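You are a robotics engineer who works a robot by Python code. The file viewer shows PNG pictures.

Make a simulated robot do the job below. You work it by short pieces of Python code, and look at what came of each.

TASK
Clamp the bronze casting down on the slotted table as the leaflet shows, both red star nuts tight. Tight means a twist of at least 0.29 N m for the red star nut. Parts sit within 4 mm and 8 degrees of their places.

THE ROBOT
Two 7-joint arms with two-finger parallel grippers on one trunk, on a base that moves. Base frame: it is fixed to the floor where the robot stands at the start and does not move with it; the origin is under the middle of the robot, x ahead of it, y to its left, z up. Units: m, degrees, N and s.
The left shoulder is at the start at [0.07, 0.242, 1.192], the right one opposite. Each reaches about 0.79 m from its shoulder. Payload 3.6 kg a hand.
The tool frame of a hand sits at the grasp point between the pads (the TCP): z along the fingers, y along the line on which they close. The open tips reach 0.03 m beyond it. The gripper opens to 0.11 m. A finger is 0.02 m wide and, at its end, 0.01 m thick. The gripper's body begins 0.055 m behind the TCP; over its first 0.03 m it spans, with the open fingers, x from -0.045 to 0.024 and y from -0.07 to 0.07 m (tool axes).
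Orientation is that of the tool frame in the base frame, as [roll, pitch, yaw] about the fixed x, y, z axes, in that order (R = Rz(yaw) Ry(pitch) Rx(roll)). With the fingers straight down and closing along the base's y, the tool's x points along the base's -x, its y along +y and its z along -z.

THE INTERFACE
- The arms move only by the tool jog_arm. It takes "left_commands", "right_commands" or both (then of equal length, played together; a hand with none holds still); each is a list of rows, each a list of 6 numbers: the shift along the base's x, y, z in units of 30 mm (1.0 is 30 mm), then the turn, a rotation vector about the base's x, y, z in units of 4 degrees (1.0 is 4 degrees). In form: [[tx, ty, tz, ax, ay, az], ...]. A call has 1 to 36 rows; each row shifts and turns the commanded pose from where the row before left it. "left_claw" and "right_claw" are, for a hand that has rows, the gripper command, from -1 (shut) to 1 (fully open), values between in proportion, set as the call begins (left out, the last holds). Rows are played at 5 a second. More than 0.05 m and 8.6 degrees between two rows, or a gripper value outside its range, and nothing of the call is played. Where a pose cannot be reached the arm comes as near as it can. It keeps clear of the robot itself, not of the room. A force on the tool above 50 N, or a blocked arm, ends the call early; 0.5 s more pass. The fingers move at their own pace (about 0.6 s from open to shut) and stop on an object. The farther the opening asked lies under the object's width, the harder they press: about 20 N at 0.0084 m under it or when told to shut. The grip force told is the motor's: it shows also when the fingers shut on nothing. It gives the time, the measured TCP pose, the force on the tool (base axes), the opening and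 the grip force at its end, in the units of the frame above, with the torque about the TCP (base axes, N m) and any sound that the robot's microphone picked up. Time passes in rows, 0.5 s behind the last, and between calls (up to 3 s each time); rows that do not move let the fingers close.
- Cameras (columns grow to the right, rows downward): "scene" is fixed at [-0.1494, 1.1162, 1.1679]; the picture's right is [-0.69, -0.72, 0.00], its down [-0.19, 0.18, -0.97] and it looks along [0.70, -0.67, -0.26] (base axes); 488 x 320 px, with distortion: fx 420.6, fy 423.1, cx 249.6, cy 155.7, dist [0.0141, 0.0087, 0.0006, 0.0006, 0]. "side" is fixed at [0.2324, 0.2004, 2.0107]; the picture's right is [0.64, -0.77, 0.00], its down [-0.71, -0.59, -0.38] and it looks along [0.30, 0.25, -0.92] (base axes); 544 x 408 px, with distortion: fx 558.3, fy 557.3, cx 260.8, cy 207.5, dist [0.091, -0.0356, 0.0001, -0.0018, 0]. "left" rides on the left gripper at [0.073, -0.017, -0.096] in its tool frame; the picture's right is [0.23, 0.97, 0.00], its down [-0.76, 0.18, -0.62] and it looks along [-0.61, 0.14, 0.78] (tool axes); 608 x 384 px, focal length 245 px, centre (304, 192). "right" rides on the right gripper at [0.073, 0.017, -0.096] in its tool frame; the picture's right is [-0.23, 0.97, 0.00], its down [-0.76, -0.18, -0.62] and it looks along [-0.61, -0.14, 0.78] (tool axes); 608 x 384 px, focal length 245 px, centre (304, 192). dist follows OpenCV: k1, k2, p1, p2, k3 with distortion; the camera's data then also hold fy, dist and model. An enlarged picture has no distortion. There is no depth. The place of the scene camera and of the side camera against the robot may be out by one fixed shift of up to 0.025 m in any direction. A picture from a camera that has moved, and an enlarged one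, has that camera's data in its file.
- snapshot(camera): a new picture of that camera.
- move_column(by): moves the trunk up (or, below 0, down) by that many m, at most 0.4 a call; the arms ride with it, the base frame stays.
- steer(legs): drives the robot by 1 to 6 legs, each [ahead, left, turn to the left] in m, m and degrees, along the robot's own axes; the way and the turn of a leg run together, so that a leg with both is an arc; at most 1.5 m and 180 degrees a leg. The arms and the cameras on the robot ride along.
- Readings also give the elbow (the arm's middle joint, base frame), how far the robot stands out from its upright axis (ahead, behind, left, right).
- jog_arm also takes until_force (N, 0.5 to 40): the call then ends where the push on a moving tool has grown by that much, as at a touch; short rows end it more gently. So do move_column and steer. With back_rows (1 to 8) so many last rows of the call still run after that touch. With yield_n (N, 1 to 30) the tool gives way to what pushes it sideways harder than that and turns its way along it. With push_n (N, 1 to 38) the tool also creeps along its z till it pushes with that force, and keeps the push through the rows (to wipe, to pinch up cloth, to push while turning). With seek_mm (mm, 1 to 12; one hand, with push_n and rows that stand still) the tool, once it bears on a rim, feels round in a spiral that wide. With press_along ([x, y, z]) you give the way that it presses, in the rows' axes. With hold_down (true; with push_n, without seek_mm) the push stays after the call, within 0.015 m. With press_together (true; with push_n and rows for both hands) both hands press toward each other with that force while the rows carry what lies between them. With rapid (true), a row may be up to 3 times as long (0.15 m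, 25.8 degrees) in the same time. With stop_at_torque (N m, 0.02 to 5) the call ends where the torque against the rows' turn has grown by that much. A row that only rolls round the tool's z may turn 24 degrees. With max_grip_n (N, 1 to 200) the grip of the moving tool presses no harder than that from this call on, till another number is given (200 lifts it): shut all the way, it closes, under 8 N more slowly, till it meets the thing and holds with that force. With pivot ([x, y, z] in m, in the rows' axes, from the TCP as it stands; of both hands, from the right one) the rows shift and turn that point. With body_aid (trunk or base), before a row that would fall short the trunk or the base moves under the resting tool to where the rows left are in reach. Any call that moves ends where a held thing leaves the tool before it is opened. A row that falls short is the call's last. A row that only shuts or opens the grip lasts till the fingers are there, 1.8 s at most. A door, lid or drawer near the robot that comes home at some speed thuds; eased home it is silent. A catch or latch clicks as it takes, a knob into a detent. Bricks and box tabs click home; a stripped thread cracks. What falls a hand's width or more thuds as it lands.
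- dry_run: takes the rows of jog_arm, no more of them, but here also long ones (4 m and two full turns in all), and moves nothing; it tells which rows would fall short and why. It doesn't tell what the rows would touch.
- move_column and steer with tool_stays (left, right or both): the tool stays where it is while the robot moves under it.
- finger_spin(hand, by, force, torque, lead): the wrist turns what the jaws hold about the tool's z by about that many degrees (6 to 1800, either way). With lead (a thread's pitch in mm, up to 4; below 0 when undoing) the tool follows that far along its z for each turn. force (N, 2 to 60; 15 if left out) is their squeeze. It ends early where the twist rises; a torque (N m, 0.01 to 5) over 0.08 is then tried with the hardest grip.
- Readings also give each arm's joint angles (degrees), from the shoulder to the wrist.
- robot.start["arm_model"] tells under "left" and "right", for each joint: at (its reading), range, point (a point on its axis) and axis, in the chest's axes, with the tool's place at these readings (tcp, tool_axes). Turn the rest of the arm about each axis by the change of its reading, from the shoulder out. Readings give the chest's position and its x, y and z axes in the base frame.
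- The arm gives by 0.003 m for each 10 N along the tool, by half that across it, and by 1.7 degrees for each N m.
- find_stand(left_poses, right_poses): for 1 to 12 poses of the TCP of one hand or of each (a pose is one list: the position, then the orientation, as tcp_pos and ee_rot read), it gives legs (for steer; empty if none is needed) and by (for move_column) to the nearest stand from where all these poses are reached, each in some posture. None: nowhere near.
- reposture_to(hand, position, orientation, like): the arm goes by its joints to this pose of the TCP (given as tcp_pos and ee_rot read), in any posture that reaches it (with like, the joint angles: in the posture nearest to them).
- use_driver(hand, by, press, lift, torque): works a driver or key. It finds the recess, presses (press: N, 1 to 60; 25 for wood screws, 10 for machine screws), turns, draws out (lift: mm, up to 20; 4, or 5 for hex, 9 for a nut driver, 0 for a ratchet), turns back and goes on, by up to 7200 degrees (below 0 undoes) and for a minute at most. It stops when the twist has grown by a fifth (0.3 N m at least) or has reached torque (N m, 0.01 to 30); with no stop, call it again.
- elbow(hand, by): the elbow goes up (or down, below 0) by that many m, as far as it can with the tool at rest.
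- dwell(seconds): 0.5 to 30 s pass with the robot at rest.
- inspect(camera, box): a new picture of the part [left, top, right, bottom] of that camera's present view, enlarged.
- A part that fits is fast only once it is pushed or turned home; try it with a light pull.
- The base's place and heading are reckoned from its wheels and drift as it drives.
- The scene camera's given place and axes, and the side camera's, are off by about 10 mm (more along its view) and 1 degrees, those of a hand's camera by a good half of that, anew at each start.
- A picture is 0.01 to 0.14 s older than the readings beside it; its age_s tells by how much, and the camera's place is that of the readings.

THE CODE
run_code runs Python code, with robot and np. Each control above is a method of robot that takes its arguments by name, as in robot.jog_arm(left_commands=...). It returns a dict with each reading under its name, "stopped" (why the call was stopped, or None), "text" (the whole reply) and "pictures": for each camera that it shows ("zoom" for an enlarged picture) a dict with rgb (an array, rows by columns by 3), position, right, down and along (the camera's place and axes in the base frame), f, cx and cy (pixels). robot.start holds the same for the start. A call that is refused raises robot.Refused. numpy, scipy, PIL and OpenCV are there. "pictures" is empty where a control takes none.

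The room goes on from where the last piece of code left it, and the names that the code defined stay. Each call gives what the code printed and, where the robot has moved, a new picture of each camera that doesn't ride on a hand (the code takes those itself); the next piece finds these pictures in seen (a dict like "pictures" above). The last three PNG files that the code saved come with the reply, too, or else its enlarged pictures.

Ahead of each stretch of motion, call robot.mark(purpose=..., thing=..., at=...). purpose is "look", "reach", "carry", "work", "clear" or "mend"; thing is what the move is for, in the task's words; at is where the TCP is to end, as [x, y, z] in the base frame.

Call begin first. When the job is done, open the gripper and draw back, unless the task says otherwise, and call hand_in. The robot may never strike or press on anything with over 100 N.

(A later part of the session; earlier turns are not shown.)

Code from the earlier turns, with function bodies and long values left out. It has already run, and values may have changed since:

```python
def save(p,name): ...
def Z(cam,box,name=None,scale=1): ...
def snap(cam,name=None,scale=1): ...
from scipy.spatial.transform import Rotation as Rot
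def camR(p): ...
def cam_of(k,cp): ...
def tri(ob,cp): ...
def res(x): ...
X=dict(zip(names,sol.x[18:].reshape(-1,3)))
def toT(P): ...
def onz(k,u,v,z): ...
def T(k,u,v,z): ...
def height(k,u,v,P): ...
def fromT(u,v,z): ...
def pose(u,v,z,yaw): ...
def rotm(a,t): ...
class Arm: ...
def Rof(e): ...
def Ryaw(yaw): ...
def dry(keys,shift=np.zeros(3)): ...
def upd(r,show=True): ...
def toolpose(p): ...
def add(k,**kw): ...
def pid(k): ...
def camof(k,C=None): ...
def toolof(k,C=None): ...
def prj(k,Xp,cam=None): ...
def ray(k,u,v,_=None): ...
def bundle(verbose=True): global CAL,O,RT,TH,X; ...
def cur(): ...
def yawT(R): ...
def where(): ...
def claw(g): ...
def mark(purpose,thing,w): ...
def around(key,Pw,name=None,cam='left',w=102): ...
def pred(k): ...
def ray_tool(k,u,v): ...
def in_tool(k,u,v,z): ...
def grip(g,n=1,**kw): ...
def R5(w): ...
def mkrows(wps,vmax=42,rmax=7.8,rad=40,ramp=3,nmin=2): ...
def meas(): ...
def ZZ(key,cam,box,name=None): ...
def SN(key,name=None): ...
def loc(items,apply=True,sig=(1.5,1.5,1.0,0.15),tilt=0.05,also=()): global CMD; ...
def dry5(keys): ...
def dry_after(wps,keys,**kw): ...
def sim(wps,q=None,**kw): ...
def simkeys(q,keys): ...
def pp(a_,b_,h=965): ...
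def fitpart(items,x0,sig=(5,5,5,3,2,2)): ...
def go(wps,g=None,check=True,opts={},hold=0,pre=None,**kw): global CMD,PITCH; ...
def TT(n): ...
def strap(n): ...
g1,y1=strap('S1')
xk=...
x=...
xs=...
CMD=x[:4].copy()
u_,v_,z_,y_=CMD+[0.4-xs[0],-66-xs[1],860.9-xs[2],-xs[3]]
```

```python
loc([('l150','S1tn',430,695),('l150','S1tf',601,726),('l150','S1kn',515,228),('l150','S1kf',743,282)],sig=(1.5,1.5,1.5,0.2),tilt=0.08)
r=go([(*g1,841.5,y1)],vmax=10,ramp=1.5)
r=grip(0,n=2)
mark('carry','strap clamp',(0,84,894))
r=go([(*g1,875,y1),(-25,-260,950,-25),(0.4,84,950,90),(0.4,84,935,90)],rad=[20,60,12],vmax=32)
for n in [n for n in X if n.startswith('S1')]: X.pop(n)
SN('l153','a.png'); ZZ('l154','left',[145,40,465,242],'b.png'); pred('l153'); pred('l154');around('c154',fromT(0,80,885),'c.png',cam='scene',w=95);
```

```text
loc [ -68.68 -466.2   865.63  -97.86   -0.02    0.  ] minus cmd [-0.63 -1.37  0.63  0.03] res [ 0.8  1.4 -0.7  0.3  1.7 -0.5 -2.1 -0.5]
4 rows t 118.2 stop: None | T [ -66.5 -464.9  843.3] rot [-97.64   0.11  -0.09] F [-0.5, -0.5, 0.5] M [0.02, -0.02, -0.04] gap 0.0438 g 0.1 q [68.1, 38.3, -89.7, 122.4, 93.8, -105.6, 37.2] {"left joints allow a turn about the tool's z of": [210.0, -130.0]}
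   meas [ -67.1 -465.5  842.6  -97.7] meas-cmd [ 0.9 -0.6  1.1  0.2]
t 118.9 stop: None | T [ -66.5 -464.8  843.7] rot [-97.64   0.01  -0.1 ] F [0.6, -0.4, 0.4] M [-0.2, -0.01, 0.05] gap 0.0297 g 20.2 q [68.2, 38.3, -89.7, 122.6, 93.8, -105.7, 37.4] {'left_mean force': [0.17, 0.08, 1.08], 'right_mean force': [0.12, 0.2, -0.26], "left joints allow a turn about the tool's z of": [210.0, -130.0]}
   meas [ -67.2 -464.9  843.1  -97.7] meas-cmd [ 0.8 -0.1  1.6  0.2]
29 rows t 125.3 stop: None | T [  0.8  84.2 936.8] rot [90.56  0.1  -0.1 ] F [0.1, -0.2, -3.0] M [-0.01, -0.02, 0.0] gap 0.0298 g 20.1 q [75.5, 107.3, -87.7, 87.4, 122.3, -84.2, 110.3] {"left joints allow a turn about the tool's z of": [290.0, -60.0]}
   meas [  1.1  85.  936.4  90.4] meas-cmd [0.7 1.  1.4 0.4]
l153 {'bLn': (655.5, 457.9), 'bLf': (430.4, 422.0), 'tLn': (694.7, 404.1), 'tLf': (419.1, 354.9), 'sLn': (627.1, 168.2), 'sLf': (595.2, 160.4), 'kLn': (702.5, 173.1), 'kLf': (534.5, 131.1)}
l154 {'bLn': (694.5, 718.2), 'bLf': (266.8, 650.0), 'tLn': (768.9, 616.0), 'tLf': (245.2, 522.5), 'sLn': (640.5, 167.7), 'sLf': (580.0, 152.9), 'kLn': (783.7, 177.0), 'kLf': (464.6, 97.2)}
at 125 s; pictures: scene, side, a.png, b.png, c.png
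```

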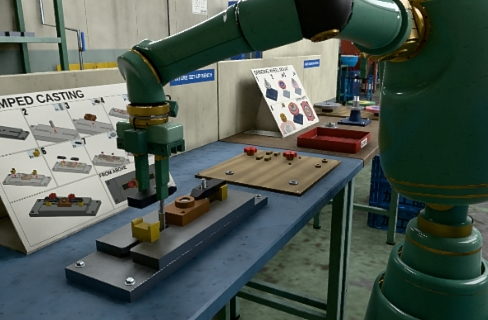

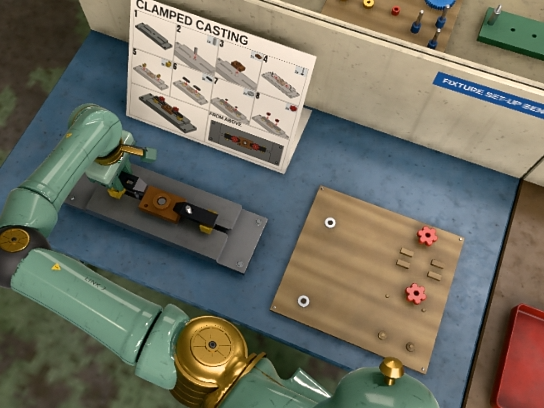

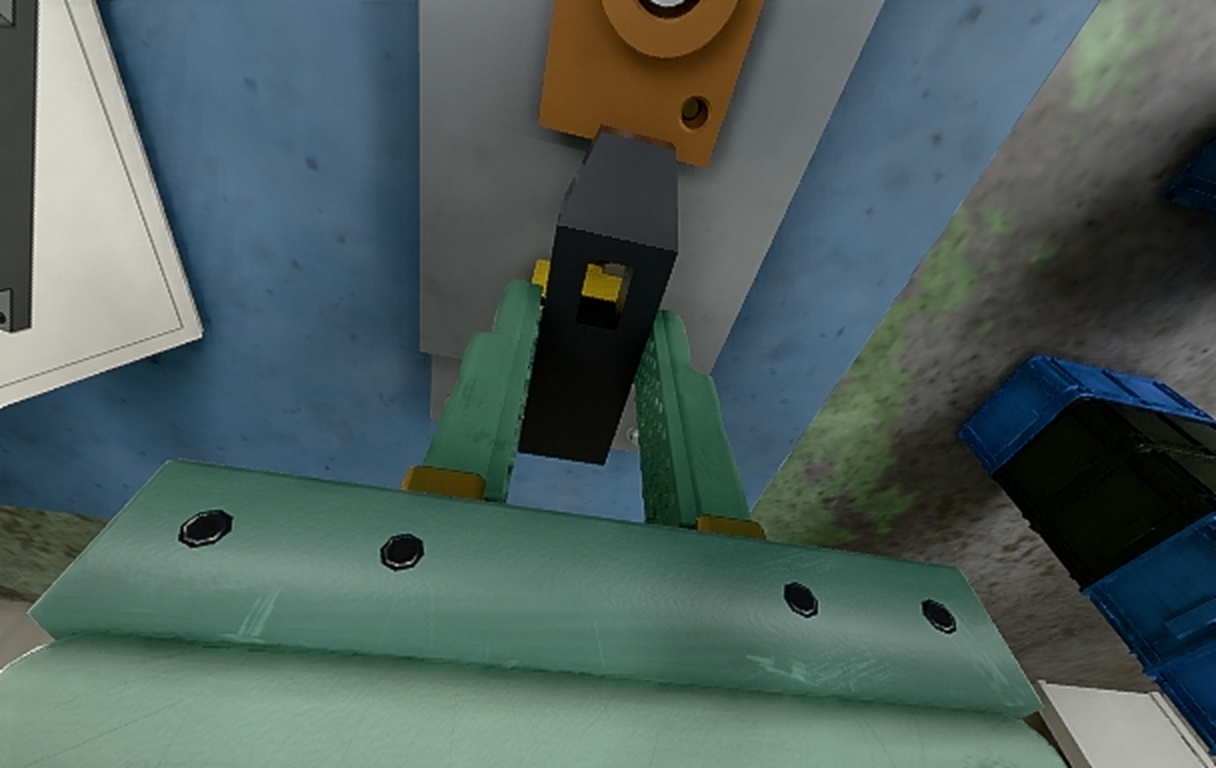

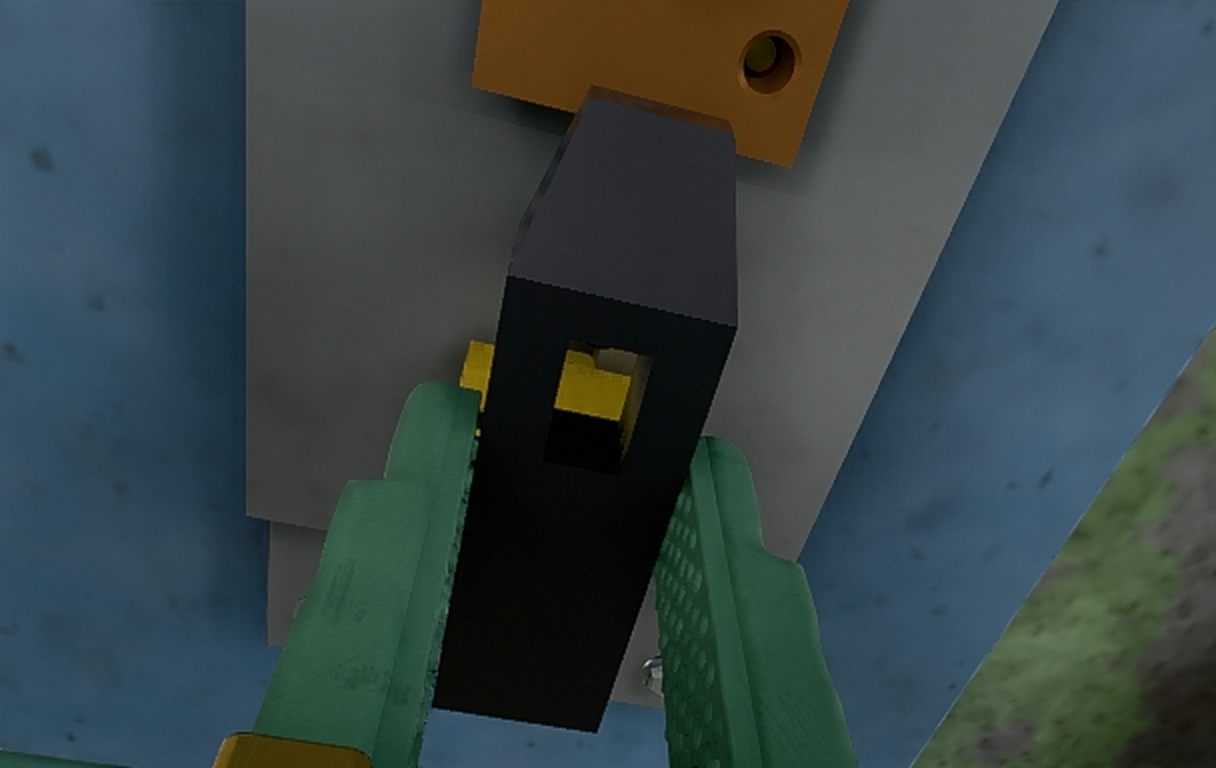

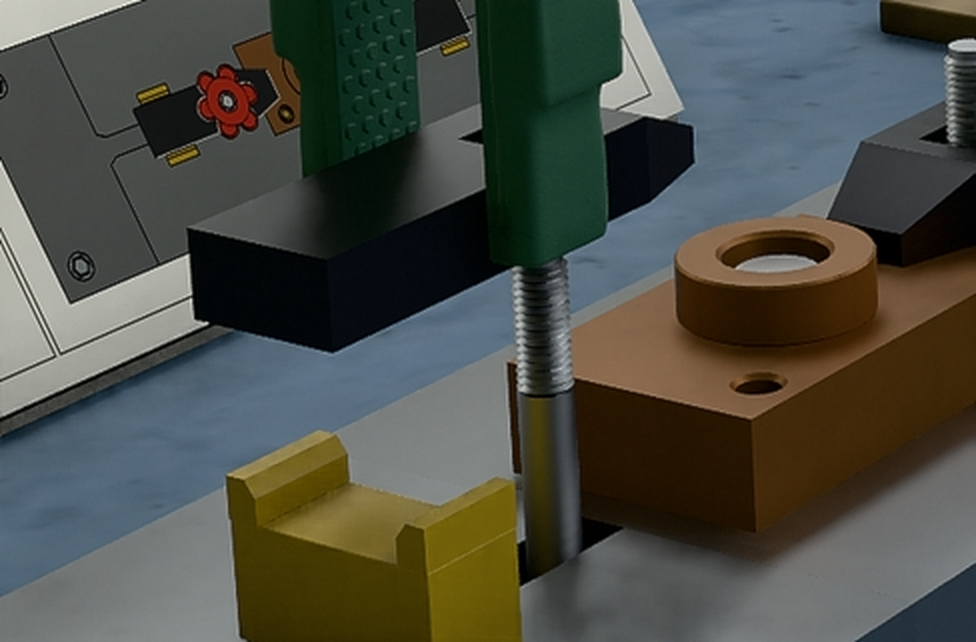

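```python
x=loc([('l154','kLn',793,167),('l154','kLf',471,87),('l154','tLf',247,516),('l154','bLf',268,644)],apply=False,sig=(1.5,1.5,1.5,0.4),tilt=0.1)
xs=fitpart([('l154',(15,-16,16),507,275),('l154',(-15,-16,16),738,328),('l154',(15,64,16),433,707),('l154',(-15,64,16),598,733),('l154',(5.7,-9.5,16),570,339),('l154',(-5.7,-9.5,16),654,358),('c154',(15,64,16),188,228),('c154',(15,64,0),194,319),('c154',(-15,64,0),333,353),('c154',(5.7,9.5,16),458,137)],[0,66,902,0,0,0])
bl=toT(tri([('s130',604,393),('c124',682,14)],None))*1000; print('bolt',bl)
assert abs(xs[0])<2.5 and abs(xs[1]-66)<3 and abs(xs[3])<1.5
CMD=x[:4].copy(); u_,v_,z_,y_=CMD+[0.6-xs[0]+18*np.radians(xs[3]),66-xs[1],860.9-xs[2],-xs[3]]
r=go([(u_,v_,CMD[2]-4,y_),(u_,v_,z_-1.2,y_)],rad=1.5,vmax=4,ramp=0,opts=dict(until_force=5))
around('c155',fromT(0,80,875),'c.png',cam='scene',w=95); print([prj('c155',fromT(*p)) for p in [(15,130,876.9),(-15,130,860.9),(0.5,66,894.8)]]); ZZ('l155','left',[145,40,465,242],'b.png'); pred('l155')
```

```text
loc [  1.13  85.79 935.14  90.17   0.03  -0.  ] minus cmd [0.73 1.79 0.14 0.17] res [-1.3  0.8  0.5 -1.   0.5  0.   0.2  1.1]
part [  1.36  68.68 902.     0.06  -0.39  -0.2 ] res [ 0.2  0.8 -0.7 -0.1 -2.5  1.  -2.   0.1 -0.4  0.6  0.3  0.1  1.1 -0.9  1.8 -0.2  2.   1.   0.3  1.7]
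bolt [  0.67    66.2152 894.5886]
11 rows t 128.2 stop: stopped in row 11 (left hand): the force on the tool changed by as much as was asked; the commanded pose now lies on the row's line, as far along as the tool got | T [ -0.7  82.1 896.1] rot [90.46  0.1  -0.1 ] F [-0.3, -0.4, -2.7] M [0.0, 0.01, -0.03] gap 0.0298 g 19.9 q [73.6, 104.6, -93.3, 85.9, 119.9, -74.9, 106.9] {"left joints allow a turn about the tool's z of": [280.0, -70.0], 'stopped in row 11 (left hand)': "the force on the tool changed by as much as was asked; the commanded pose now lies on the row's line, as far along as the tool got"}
   meas [ -0.6  82.8 896.1  90.4] meas-cmd [-1.  -0.3  3.3  0.3]
   !! stopped; CMD set to measured
[array([223.3225, 404.9342]), array([367.27  , 532.0082]), array([540.4136, 198.3359])]
l155 {'bLf': (221.1, 746.4), 'tLn': (783.5, 725.4), 'tLf': (186.1, 626.4), 'sLn': (642.3, 241.8), 'sLf': (570.0, 224.5), 'kLn': (817.6, 265.3), 'kLf': (425.8, 169.6)}
at 128 s; pictures: scene, side, c.png, b.png
```

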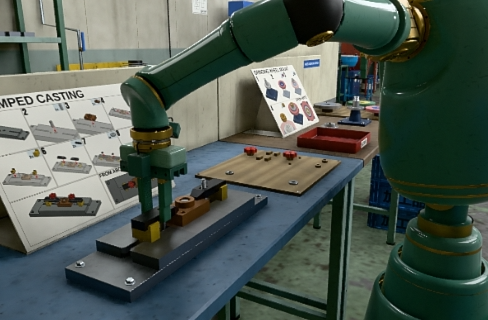

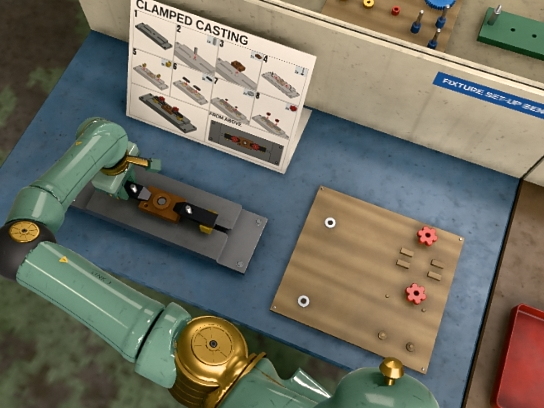

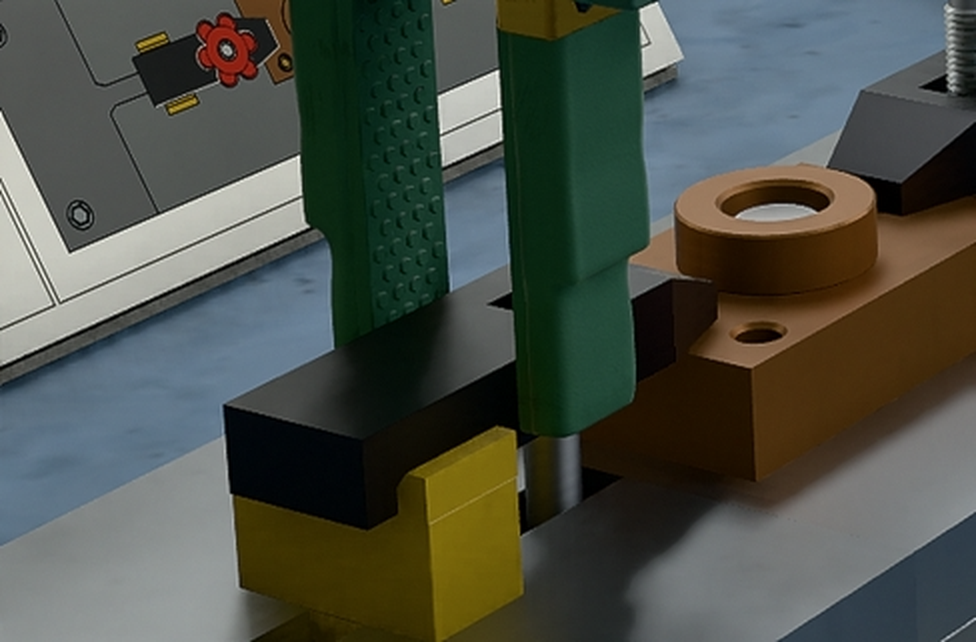

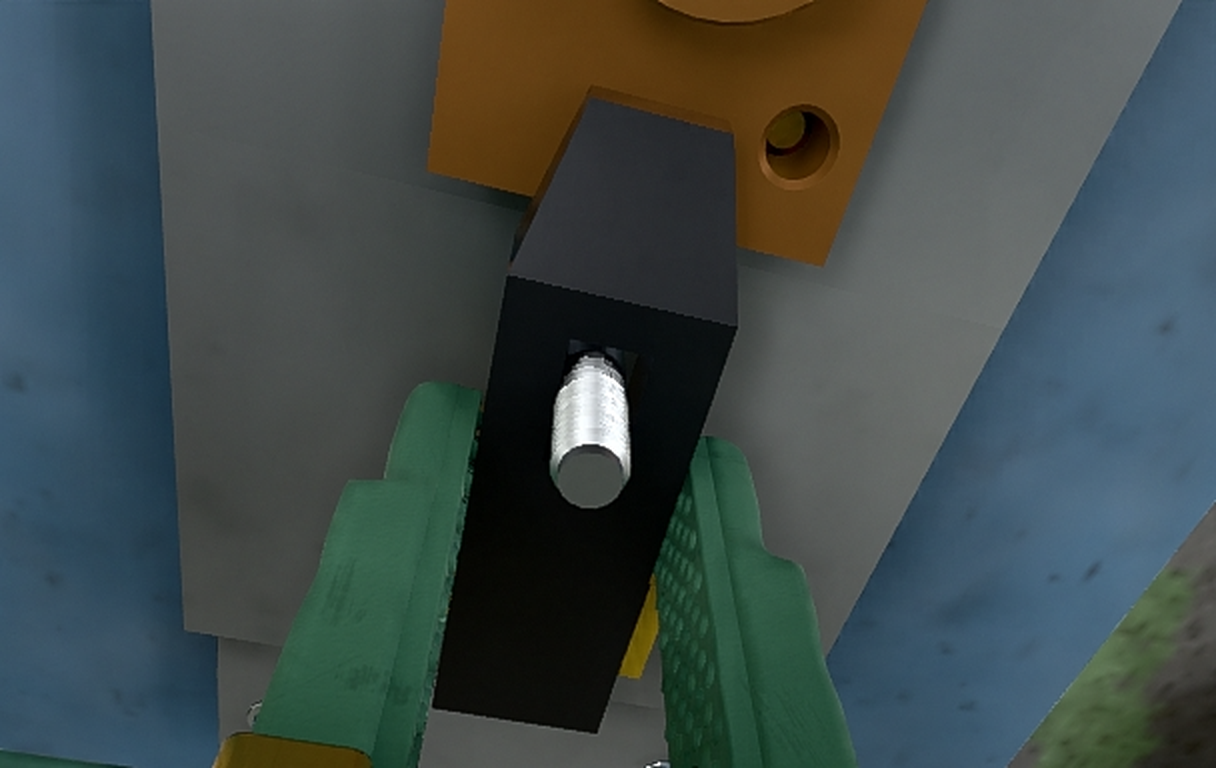

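```python
loc([('l155','kLn',824,267),('l155','kLf',427,171),('l155','tLf',184,630)],sig=(1.5,1.5,2,0.2),tilt=0.05)
print('left bolt',T('l155',590,481,0.8948))
w2=TT('W2')[:2]; w1=TT('W1')[:2]
mark('clear','strap clamp',(CMD[0],CMD[1],940))
grip(42)
mark('reach','washer',(*w2,839.3))
r=go([(CMD[0],CMD[1],950,CMD[3]),(45,-100,945,50),(*w2,895,0),(*w2,855,0)],rad=[18,40,30])
ZZ('l160','left',[200,85,400,211],'a.png'); pred('l160'); SN('l161','b.png'); pred('l161'); around('s160',fromT(0,80,875),'c.png',cam='side',w=92); print([prj('s160',fromT(*p)) for p in [(-15,130,876.9),(15,130,876.9),(0,66,894.8)]])
```

```text
loc [ -0.28  83.26 894.42  90.43   0.     0.  ] minus cmd [ 0.34  0.45 -1.7   0.04] res [-0.7  0.4  0.1 -0.6  0.7  0.2]
left bolt [  0.6  66.2 894.8]
t 129.0 stop: None | T [ -0.5  81.8 896.1] rot [90.46  0.1  -0.1 ] F [-0.8, -0.3, 0.2] M [-0.01, -0.01, -0.03] gap 0.0417 g 0.0 q [73.5, 104.6, -93.3, 85.9, 119.9, -74.8, 106.9] {'left_mean force': [0.08, -0.15, -0.53], 'right_mean force': [0.02, -0.12, -0.32], "left joints allow a turn about the tool's z of": [280.0, -70.0]}
   meas [ -0.4  82.4 896.1  90.4] meas-cmd [-0.1 -0.8  1.7 -0. ]
17 rows t 132.7 stop: None | T [ 117.5 -362.1  855.9] rot [-0.24  0.2  -0.2 ] F [-0.1, 0.7, -1.2] M [0.01, 0.01, -0.04] gap 0.0417 g 0.1 q [72.1, 49.6, -79.7, 94.5, 102.6, -97.8, 90.8] {"left joints allow a turn about the tool's z of": [260.0, -80.0]}
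   meas [ 117.1 -361.9  855.4   -0.3] meas-cmd [ 0.5 -2.6  0.4 -0.3]
l160 {'W2': (583.3, 412.4)}
l161 {'bRf': (1073.1, 268.7), 'W2': (591.9, 305.3)}
[array([257.8029, 383.3452]), array([333.9812, 249.5647]), array([579.6841, 394.3921])]
at 133 s; pictures: scene, side, a.png, b.png, c.png
```

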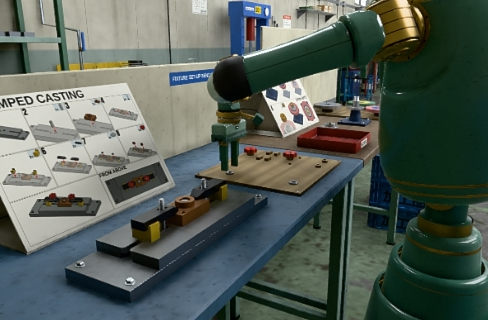

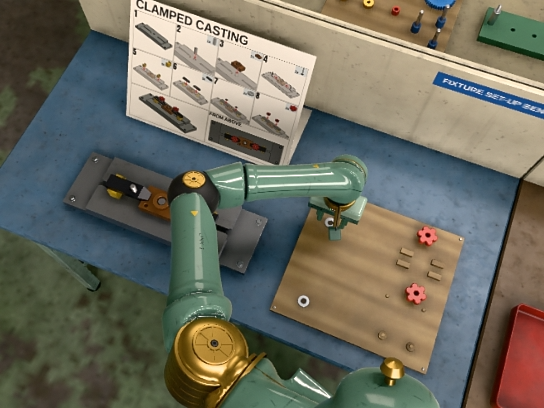

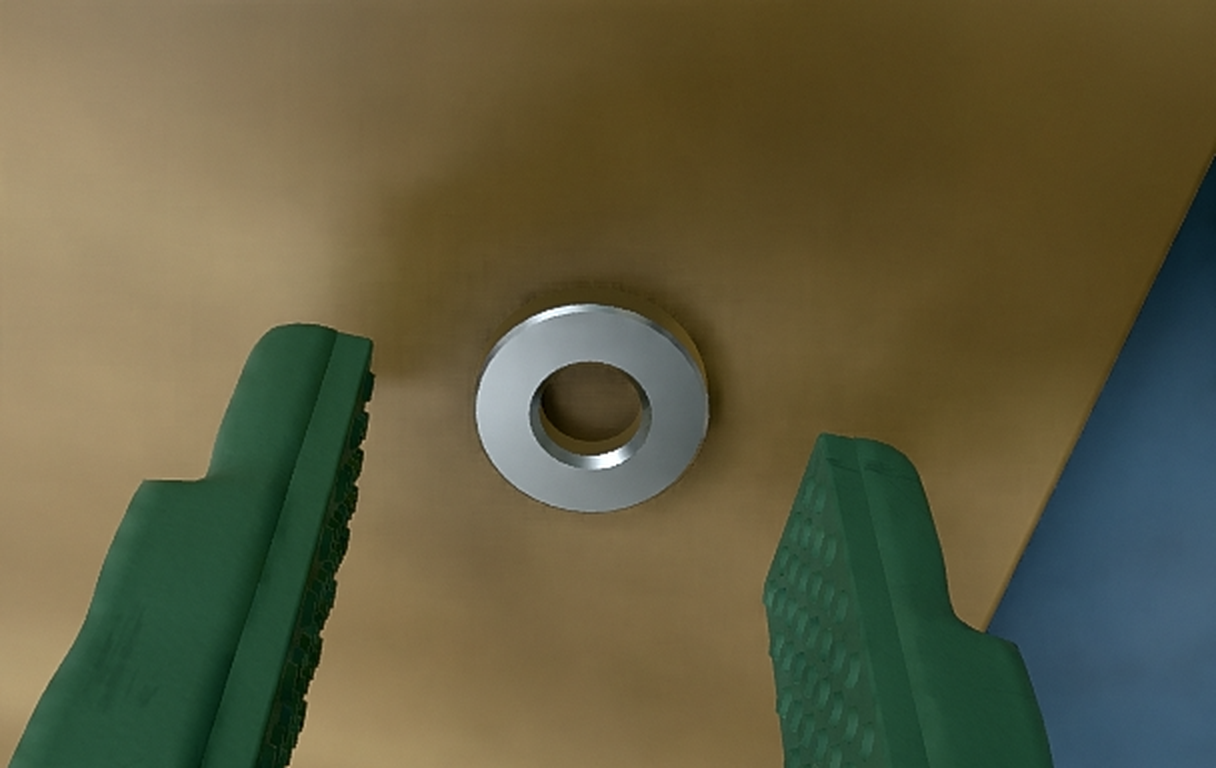

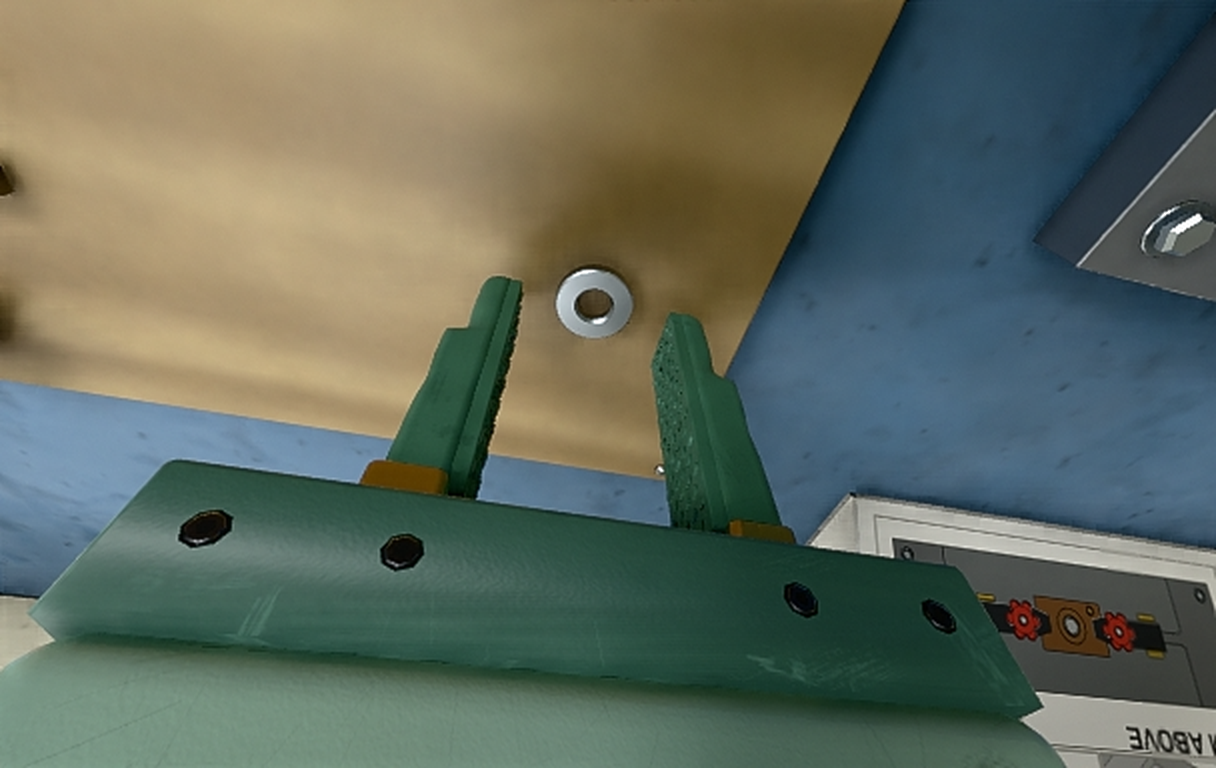

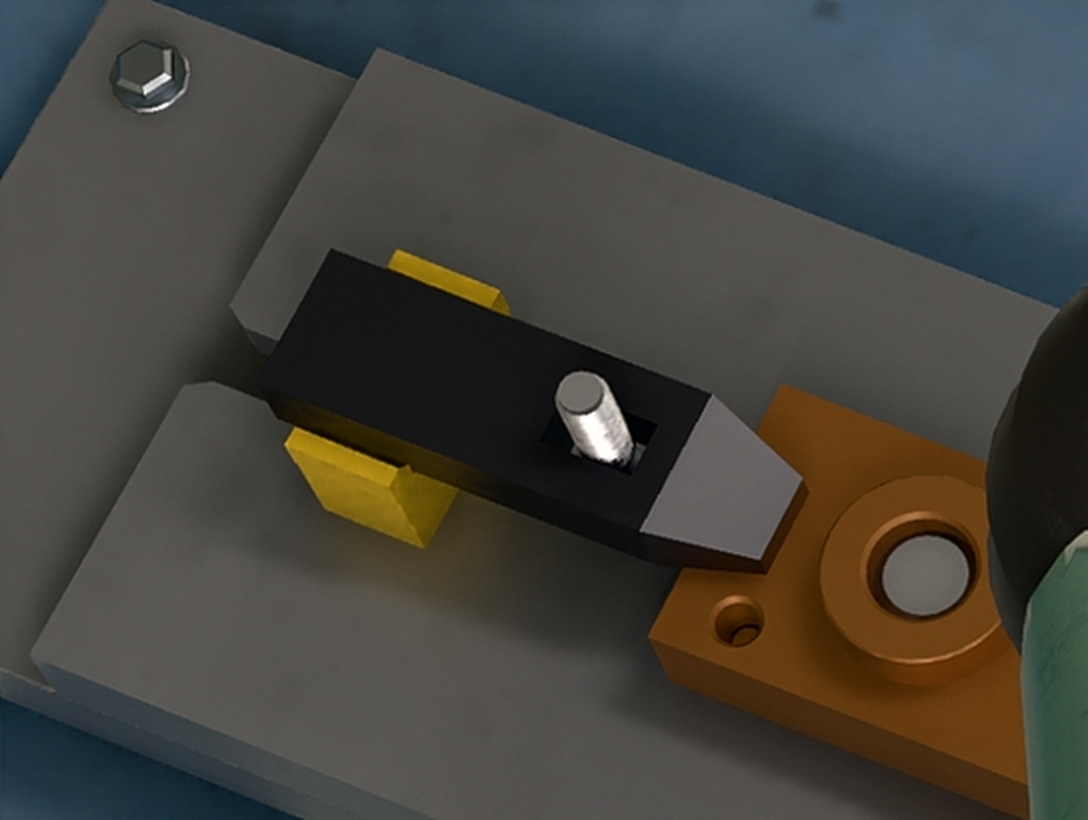

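```python
loc([('l160','W2',590.5,416),('l161','bRf',1078,267)],sig=(1.5,1.5,1.0,0.2),tilt=0.05)
print('dia',np.linalg.norm(T('l160',476,409,0.8128)-T('l160',709,409,0.8128)),np.linalg.norm(T('l160',530,415,0.8133)-T('l160',651,415,0.8133)),np.linalg.norm(T('l160',540,410,0.8123)-T('l160',642,410,0.8123)))
r=go([(*w2,839.3,CMD[3])],vmax=4.5,ramp=0,opts=dict(until_force=3))
r=grip(0,n=2)
ZZ('l162','left',[200,85,400,211],'a.png'); pred('l162'); around('c162',X['W2'],'c.png',cam='scene',w=82); pred('c162')
```

```text
loc [ 116.77 -360.1   854.45   -0.14    0.      0.  ] minus cmd [ 0.14 -0.75 -0.55 -0.14] res [ 0.  -0.7 -0.5  1.5]
dia 24.52468144543368 12.637246535539306 10.770793842609743
4 rows t 134.0 stop: None | T [ 115.5 -360.5  839.6] rot [-0.24  0.2  -0.2 ] F [0.4, 0.2, -0.2] M [-0.01, 0.02, 0.01] gap 0.0417 g 0.0 q [70.3, 49.1, -79.7, 93.2, 100.4, -95.7, 89.5] {"left joints allow a turn about the tool's z of": [260.0, -80.0]}
   meas [ 115.8 -360.1  840.    -0.3] meas-cmd [-0.9 -0.7  0.7 -0.2]
t 134.8 stop: None | T [ 116.8 -360.8  841.6] rot [-0.24  0.2  -0.2 ] F [-0.5, -0.1, 0.1] M [-0.01, 0.01, 0.05] gap 0.0236 g 19.8 q [70.4, 49.0, -79.7, 93.1, 100.6, -95.9, 89.5] {'left_mean force': [0.1, 0.14, 0.02], 'right_mean force': [-0.18, -0.3, 0.05], "left joints allow a turn about the tool's z of": [260.0, -80.0]}
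   meas [ 116.9 -360.9  841.    -0.3] meas-cmd [ 0.3 -1.5  1.7 -0.1]
l162 {'W2': (580.1, 493.7)}
c162 {'bRn': (945.5, 612.0), 'bRf': (354.0, 499.3), 'tRn': (792.5, 616.8), 'tRf': (173.1, 495.8), 'W2': (494.3, 327.2), 'N2': (742.6, 43.2)}
at 135 s; pictures: scene, side, a.png, c.png
```

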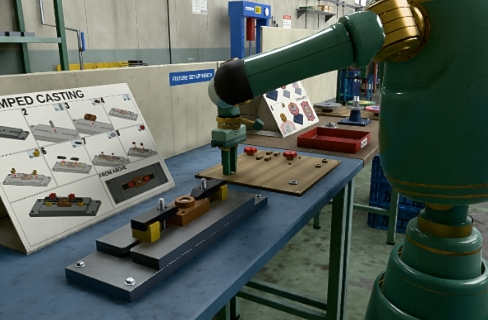

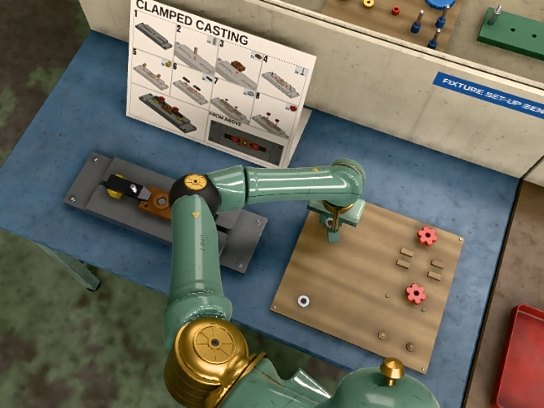

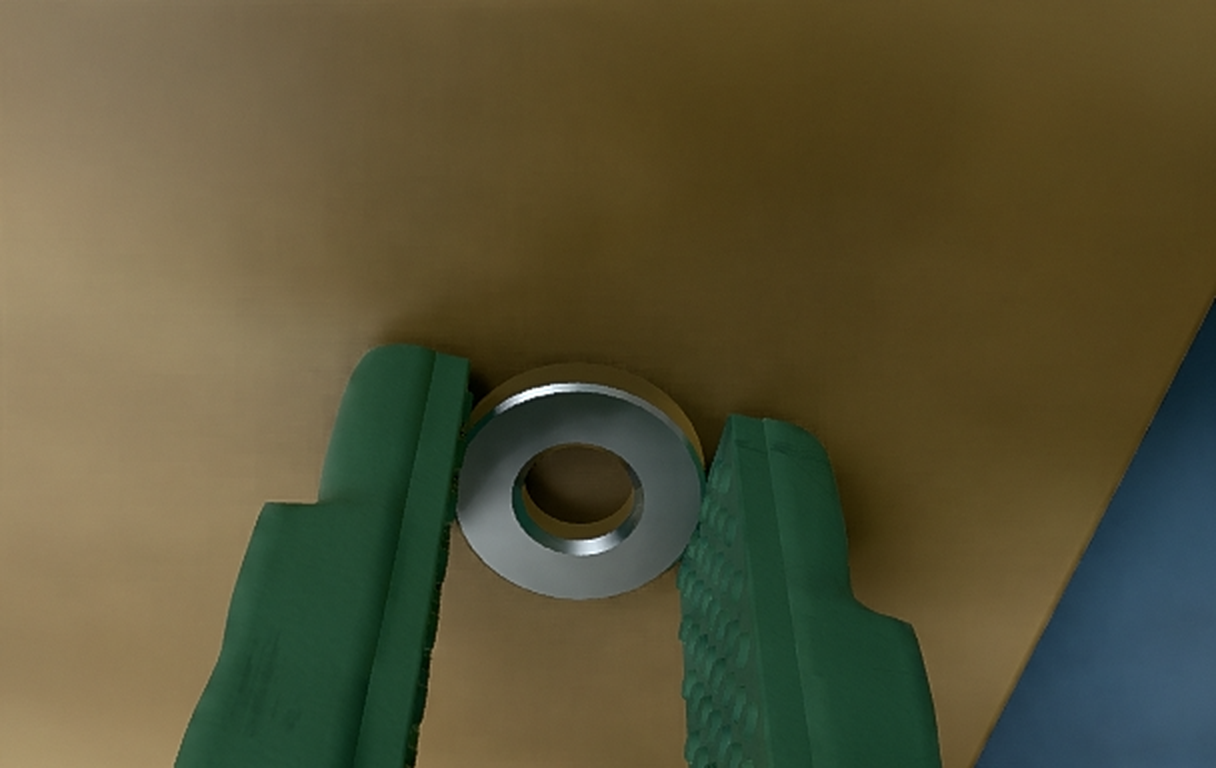

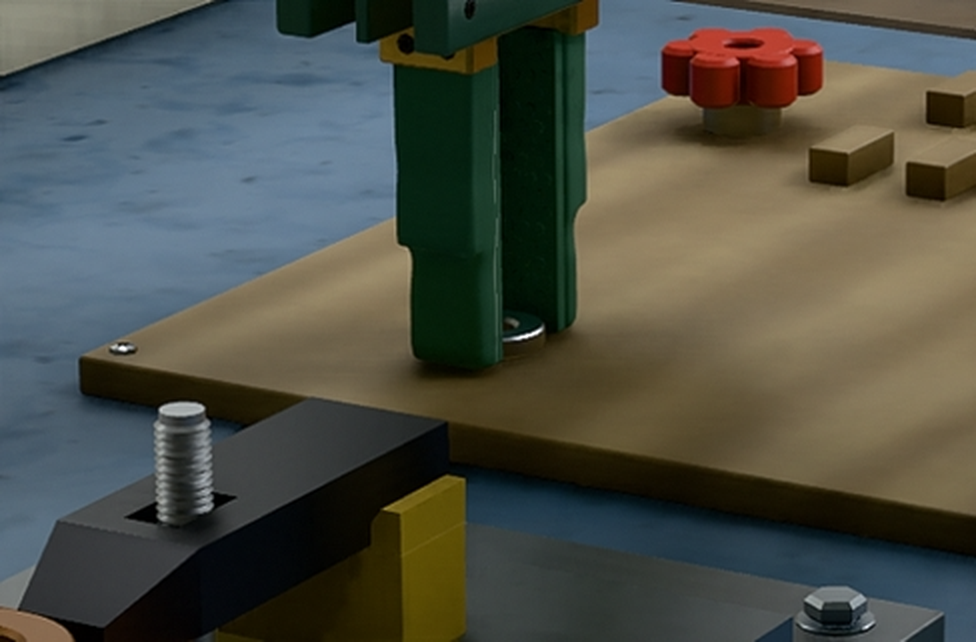

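```python
X.pop('W2')
for n,(u,v) in dict(Ltn=(257,384),Ltf=(332,249),Lkn=(639,532),Lkf=(713,395)).items(): X[n]=onz('s160',u,v,0.8769); print(n,TT(n))
mark('carry','washer',(0.6,66.2,908))
r=go([(*w2,920,CMD[3]),(50,-130,946,0),(0.6,66.2,946,0),(0.6,66.2,933,0)],rad=[50,40,12],vmax=32)
SN('l163','a.png'); ZZ('l164','left',[200,85,440,236],'b.png'); pred('l163'); pred('l164');around('c164',fromT(0,66,895),'c.png',cam='scene',w=82); print(prj('c164',fromT(0.6,66.2,894.8)),prj('c164',fromT(0.6,66.2,902.2)))
```

```text
Ltn [-15.1762 130.0744 876.9   ]
Ltf [ 14.9625 130.4015 876.9   ]
Lkn [-14.9165  50.2127 876.9   ]
Lkf [ 15.237   50.2154 876.9   ]
20 rows t 139.2 stop: None | T [  0.2  64.7 934.1] rot [-0.14  0.2   0.1 ] F [0.2, 0.5, -0.2] M [0.01, 0.01, -0.01] gap 0.0235 g 19.5 q [74.2, 107.4, -86.9, 91.4, 120.7, -83.2, 23.4] {"left joints allow a turn about the tool's z of": [200.0, -150.0]}
   meas [  1.1  65.3 934.1  -0.3] meas-cmd [ 0.5 -0.9  1.1 -0.3]
l163 {'bLn': (1024.0, 141.2), 'bLf': (841.4, 400.3), 'tLn': (903.9, 108.3), 'tLf': (742.8, 405.2), 'tRf': (34.2, 276.1), 'hole': (425.7, 200.3), 'sLn': (569.8, 218.6), 'sLf': (564.5, 247.4), 'sRn': (267.7, 148.5), 'sRf': (274.4, 183.0), 'kLn': (549.1, 170.2), 'kLf': (527.3, 315.0), 'kRn': (251.2, 98.9), 'kRf': (284.1, 267.8), 'Ltn': (784.5, 282.1), 'Ltf': (749.6, 352.3), 'Lkn': (554.0, 230.9), 'Lkf': (540.2, 311.1)}
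l164 {'bLf': (1118.4, 585.0), 'tLf': (868.4, 597.3), 'hole': (65.1, 78.3), 'sLn': (430.3, 124.6), 'sLf': (416.8, 197.5), 'kLn': (377.7, 1.9), 'kLf': (322.6, 368.9), 'Ltn': (974.1, 285.4), 'Ltf': (885.7, 463.3), 'Lkn': (390.3, 155.7), 'Lkf': (355.1, 358.8)}
[494.0151 333.2213] [491.5906 287.2285]
at 139 s; pictures: scene, side, a.png, b.png, c.png
```

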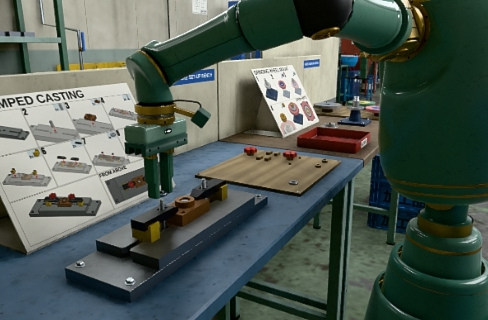

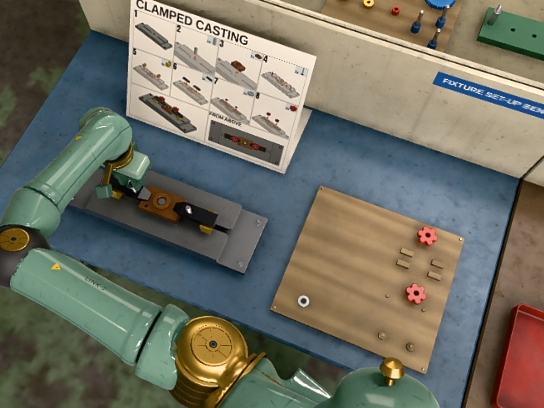

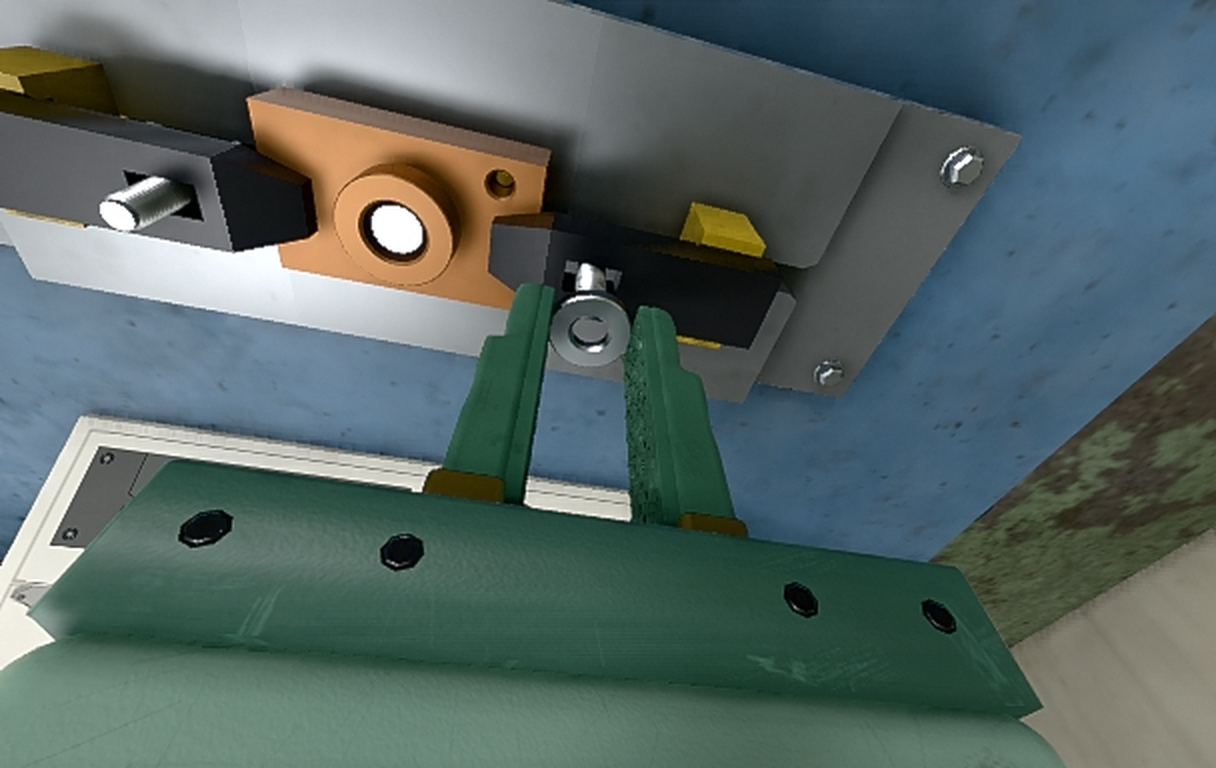

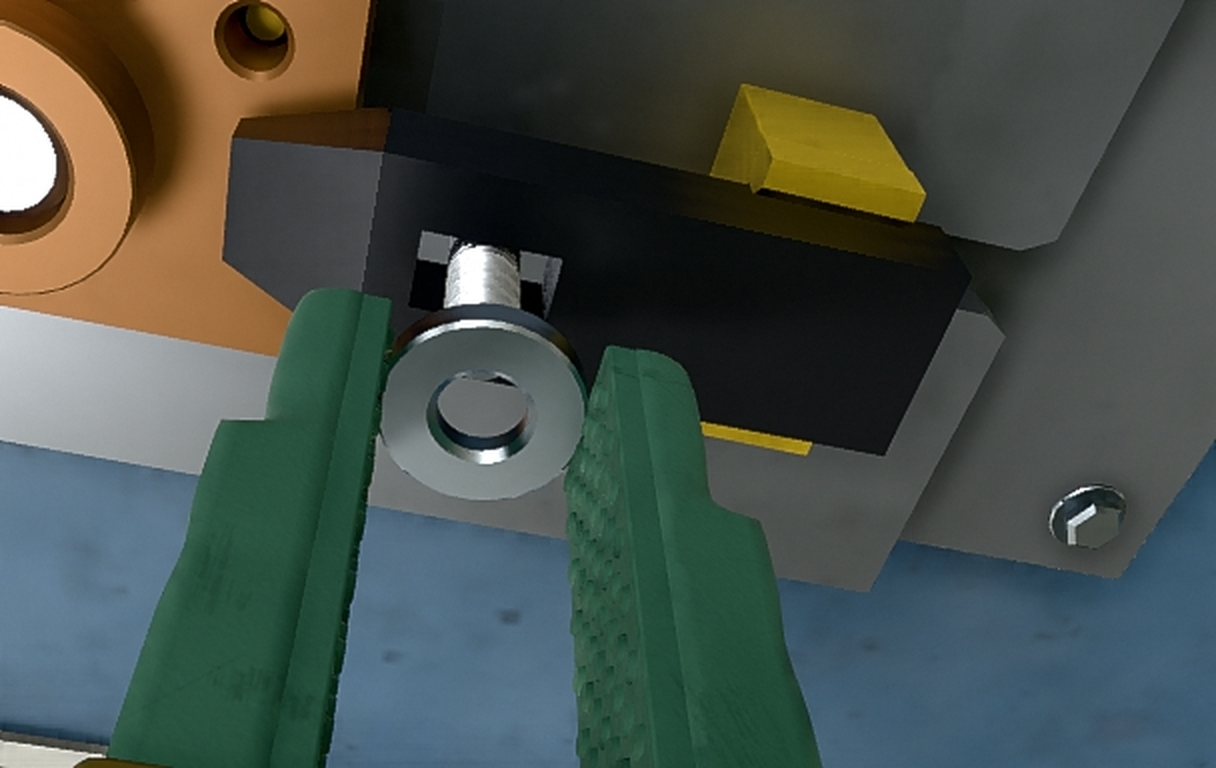

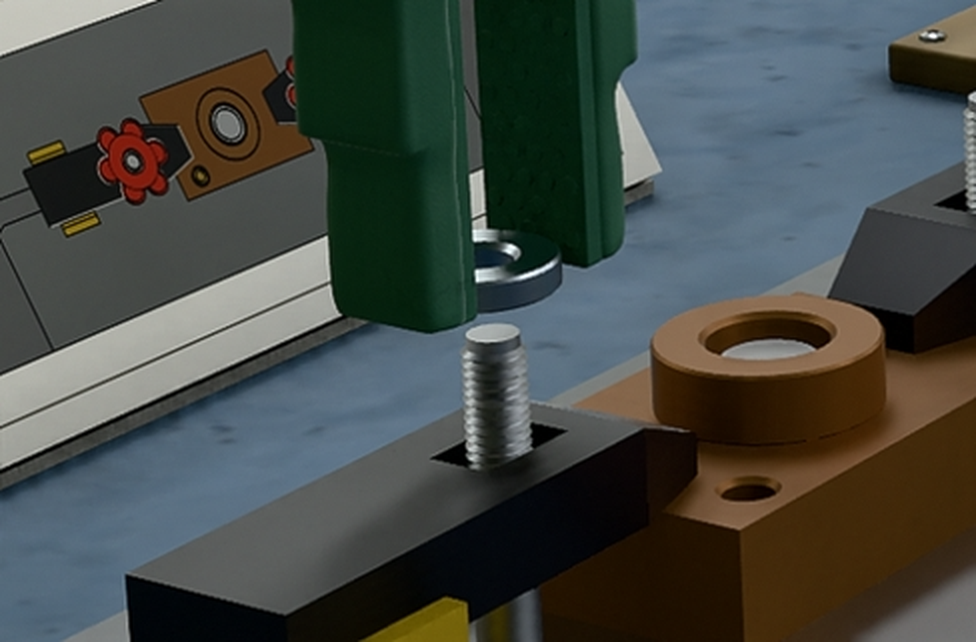

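```python
x=loc([('l164','bLf',1119,578),('l164','tLf',868,591),('l164','Ltn',972,276),('l164','Ltf',885,456),('l164','Lkn',384,152),('l163','bLn',1021,136),('l163','kRn',247,99),('l163','kRf',282,267),('l163','tRf',33,278)],apply=False,sig=(1.5,1.5,1.5,0.4),tilt=0.15)
ob=[('l164',482,417.5),('c164',483,256)]; Pw=tri(ob,None); pw=toT(Pw)*1000; print(pw,[prj(k,Pw)-[u,v] for k,u,v in ob], T('l164',482,417.5,(x[2]-26)/1000))
assert np.hypot(pw[0]-0.6,pw[1]-66.2)<2.5
CMD=x[:4].copy(); u_,v_,z_,y_=CMD+[0.6-pw[0],66.2-pw[1],876.9+4.9-pw[2],0]
r=go([(u_,v_,CMD[2]-4,y_),(u_,v_,z_-0.3,y_)],rad=1.5,vmax=3.5,ramp=0,opts=dict(until_force=3))
around('c165',fromT(0,66,895),'c.png',cam='scene',w=82); print(prj('c165',fromT(0.6,66.2,876.9)));ZZ('l165','left',[200,85,440,236],'b.png');pred('l165')
```

```text
loc [  1.15  66.76 933.17  -0.35   0.15   0.  ] minus cmd [ 0.55  0.56  0.17 -0.35] res [ 0.1 -0.   0.4  0.7 -1.   0.9 -1.1  0.3  0.6 -1.5  2.1  0.   0.7 -0.4  0.3  0.9  0.2  0.1]
[  1.6973  66.7275 907.2709] [array([-0.3639, -1.5126]), array([-1.0489, -0.6005])] [  2.   66.8 907.2]
8 rows t 141.2 stop: None | T [ -0.2  64.6 909. ] rot [-0.14  0.2   0.1 ] F [0.1, -0.7, -0.9] M [0.01, -0.01, -0.01] gap 0.0235 g 20.4 q [73.2, 105.9, -90.5, 90.5, 118.9, -77.6, 21.4] {"left joints allow a turn about the tool's z of": [200.0, -150.0]}
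   meas [ -0.3  64.7 908.7  -0.2] meas-cmd [-0.3 -1.5  1.3  0.1]
[499.8296 443.5239]
l165 {'bLf': (1167.2, 664.1), 'tLf': (900.2, 687.4), 'hole': (11.3, 148.9), 'sLn': (418.9, 196.1), 'sLf': (404.9, 274.1), 'kLn': (355.2, 73.0), 'kLf': (300.8, 467.5), 'Ltn': (1033.7, 386.3), 'Ltf': (929.5, 574.4), 'Lkn': (369.7, 250.4), 'Lkf': (334.0, 468.2)}
at 141 s; pictures: scene, side, c.png, b.png
```

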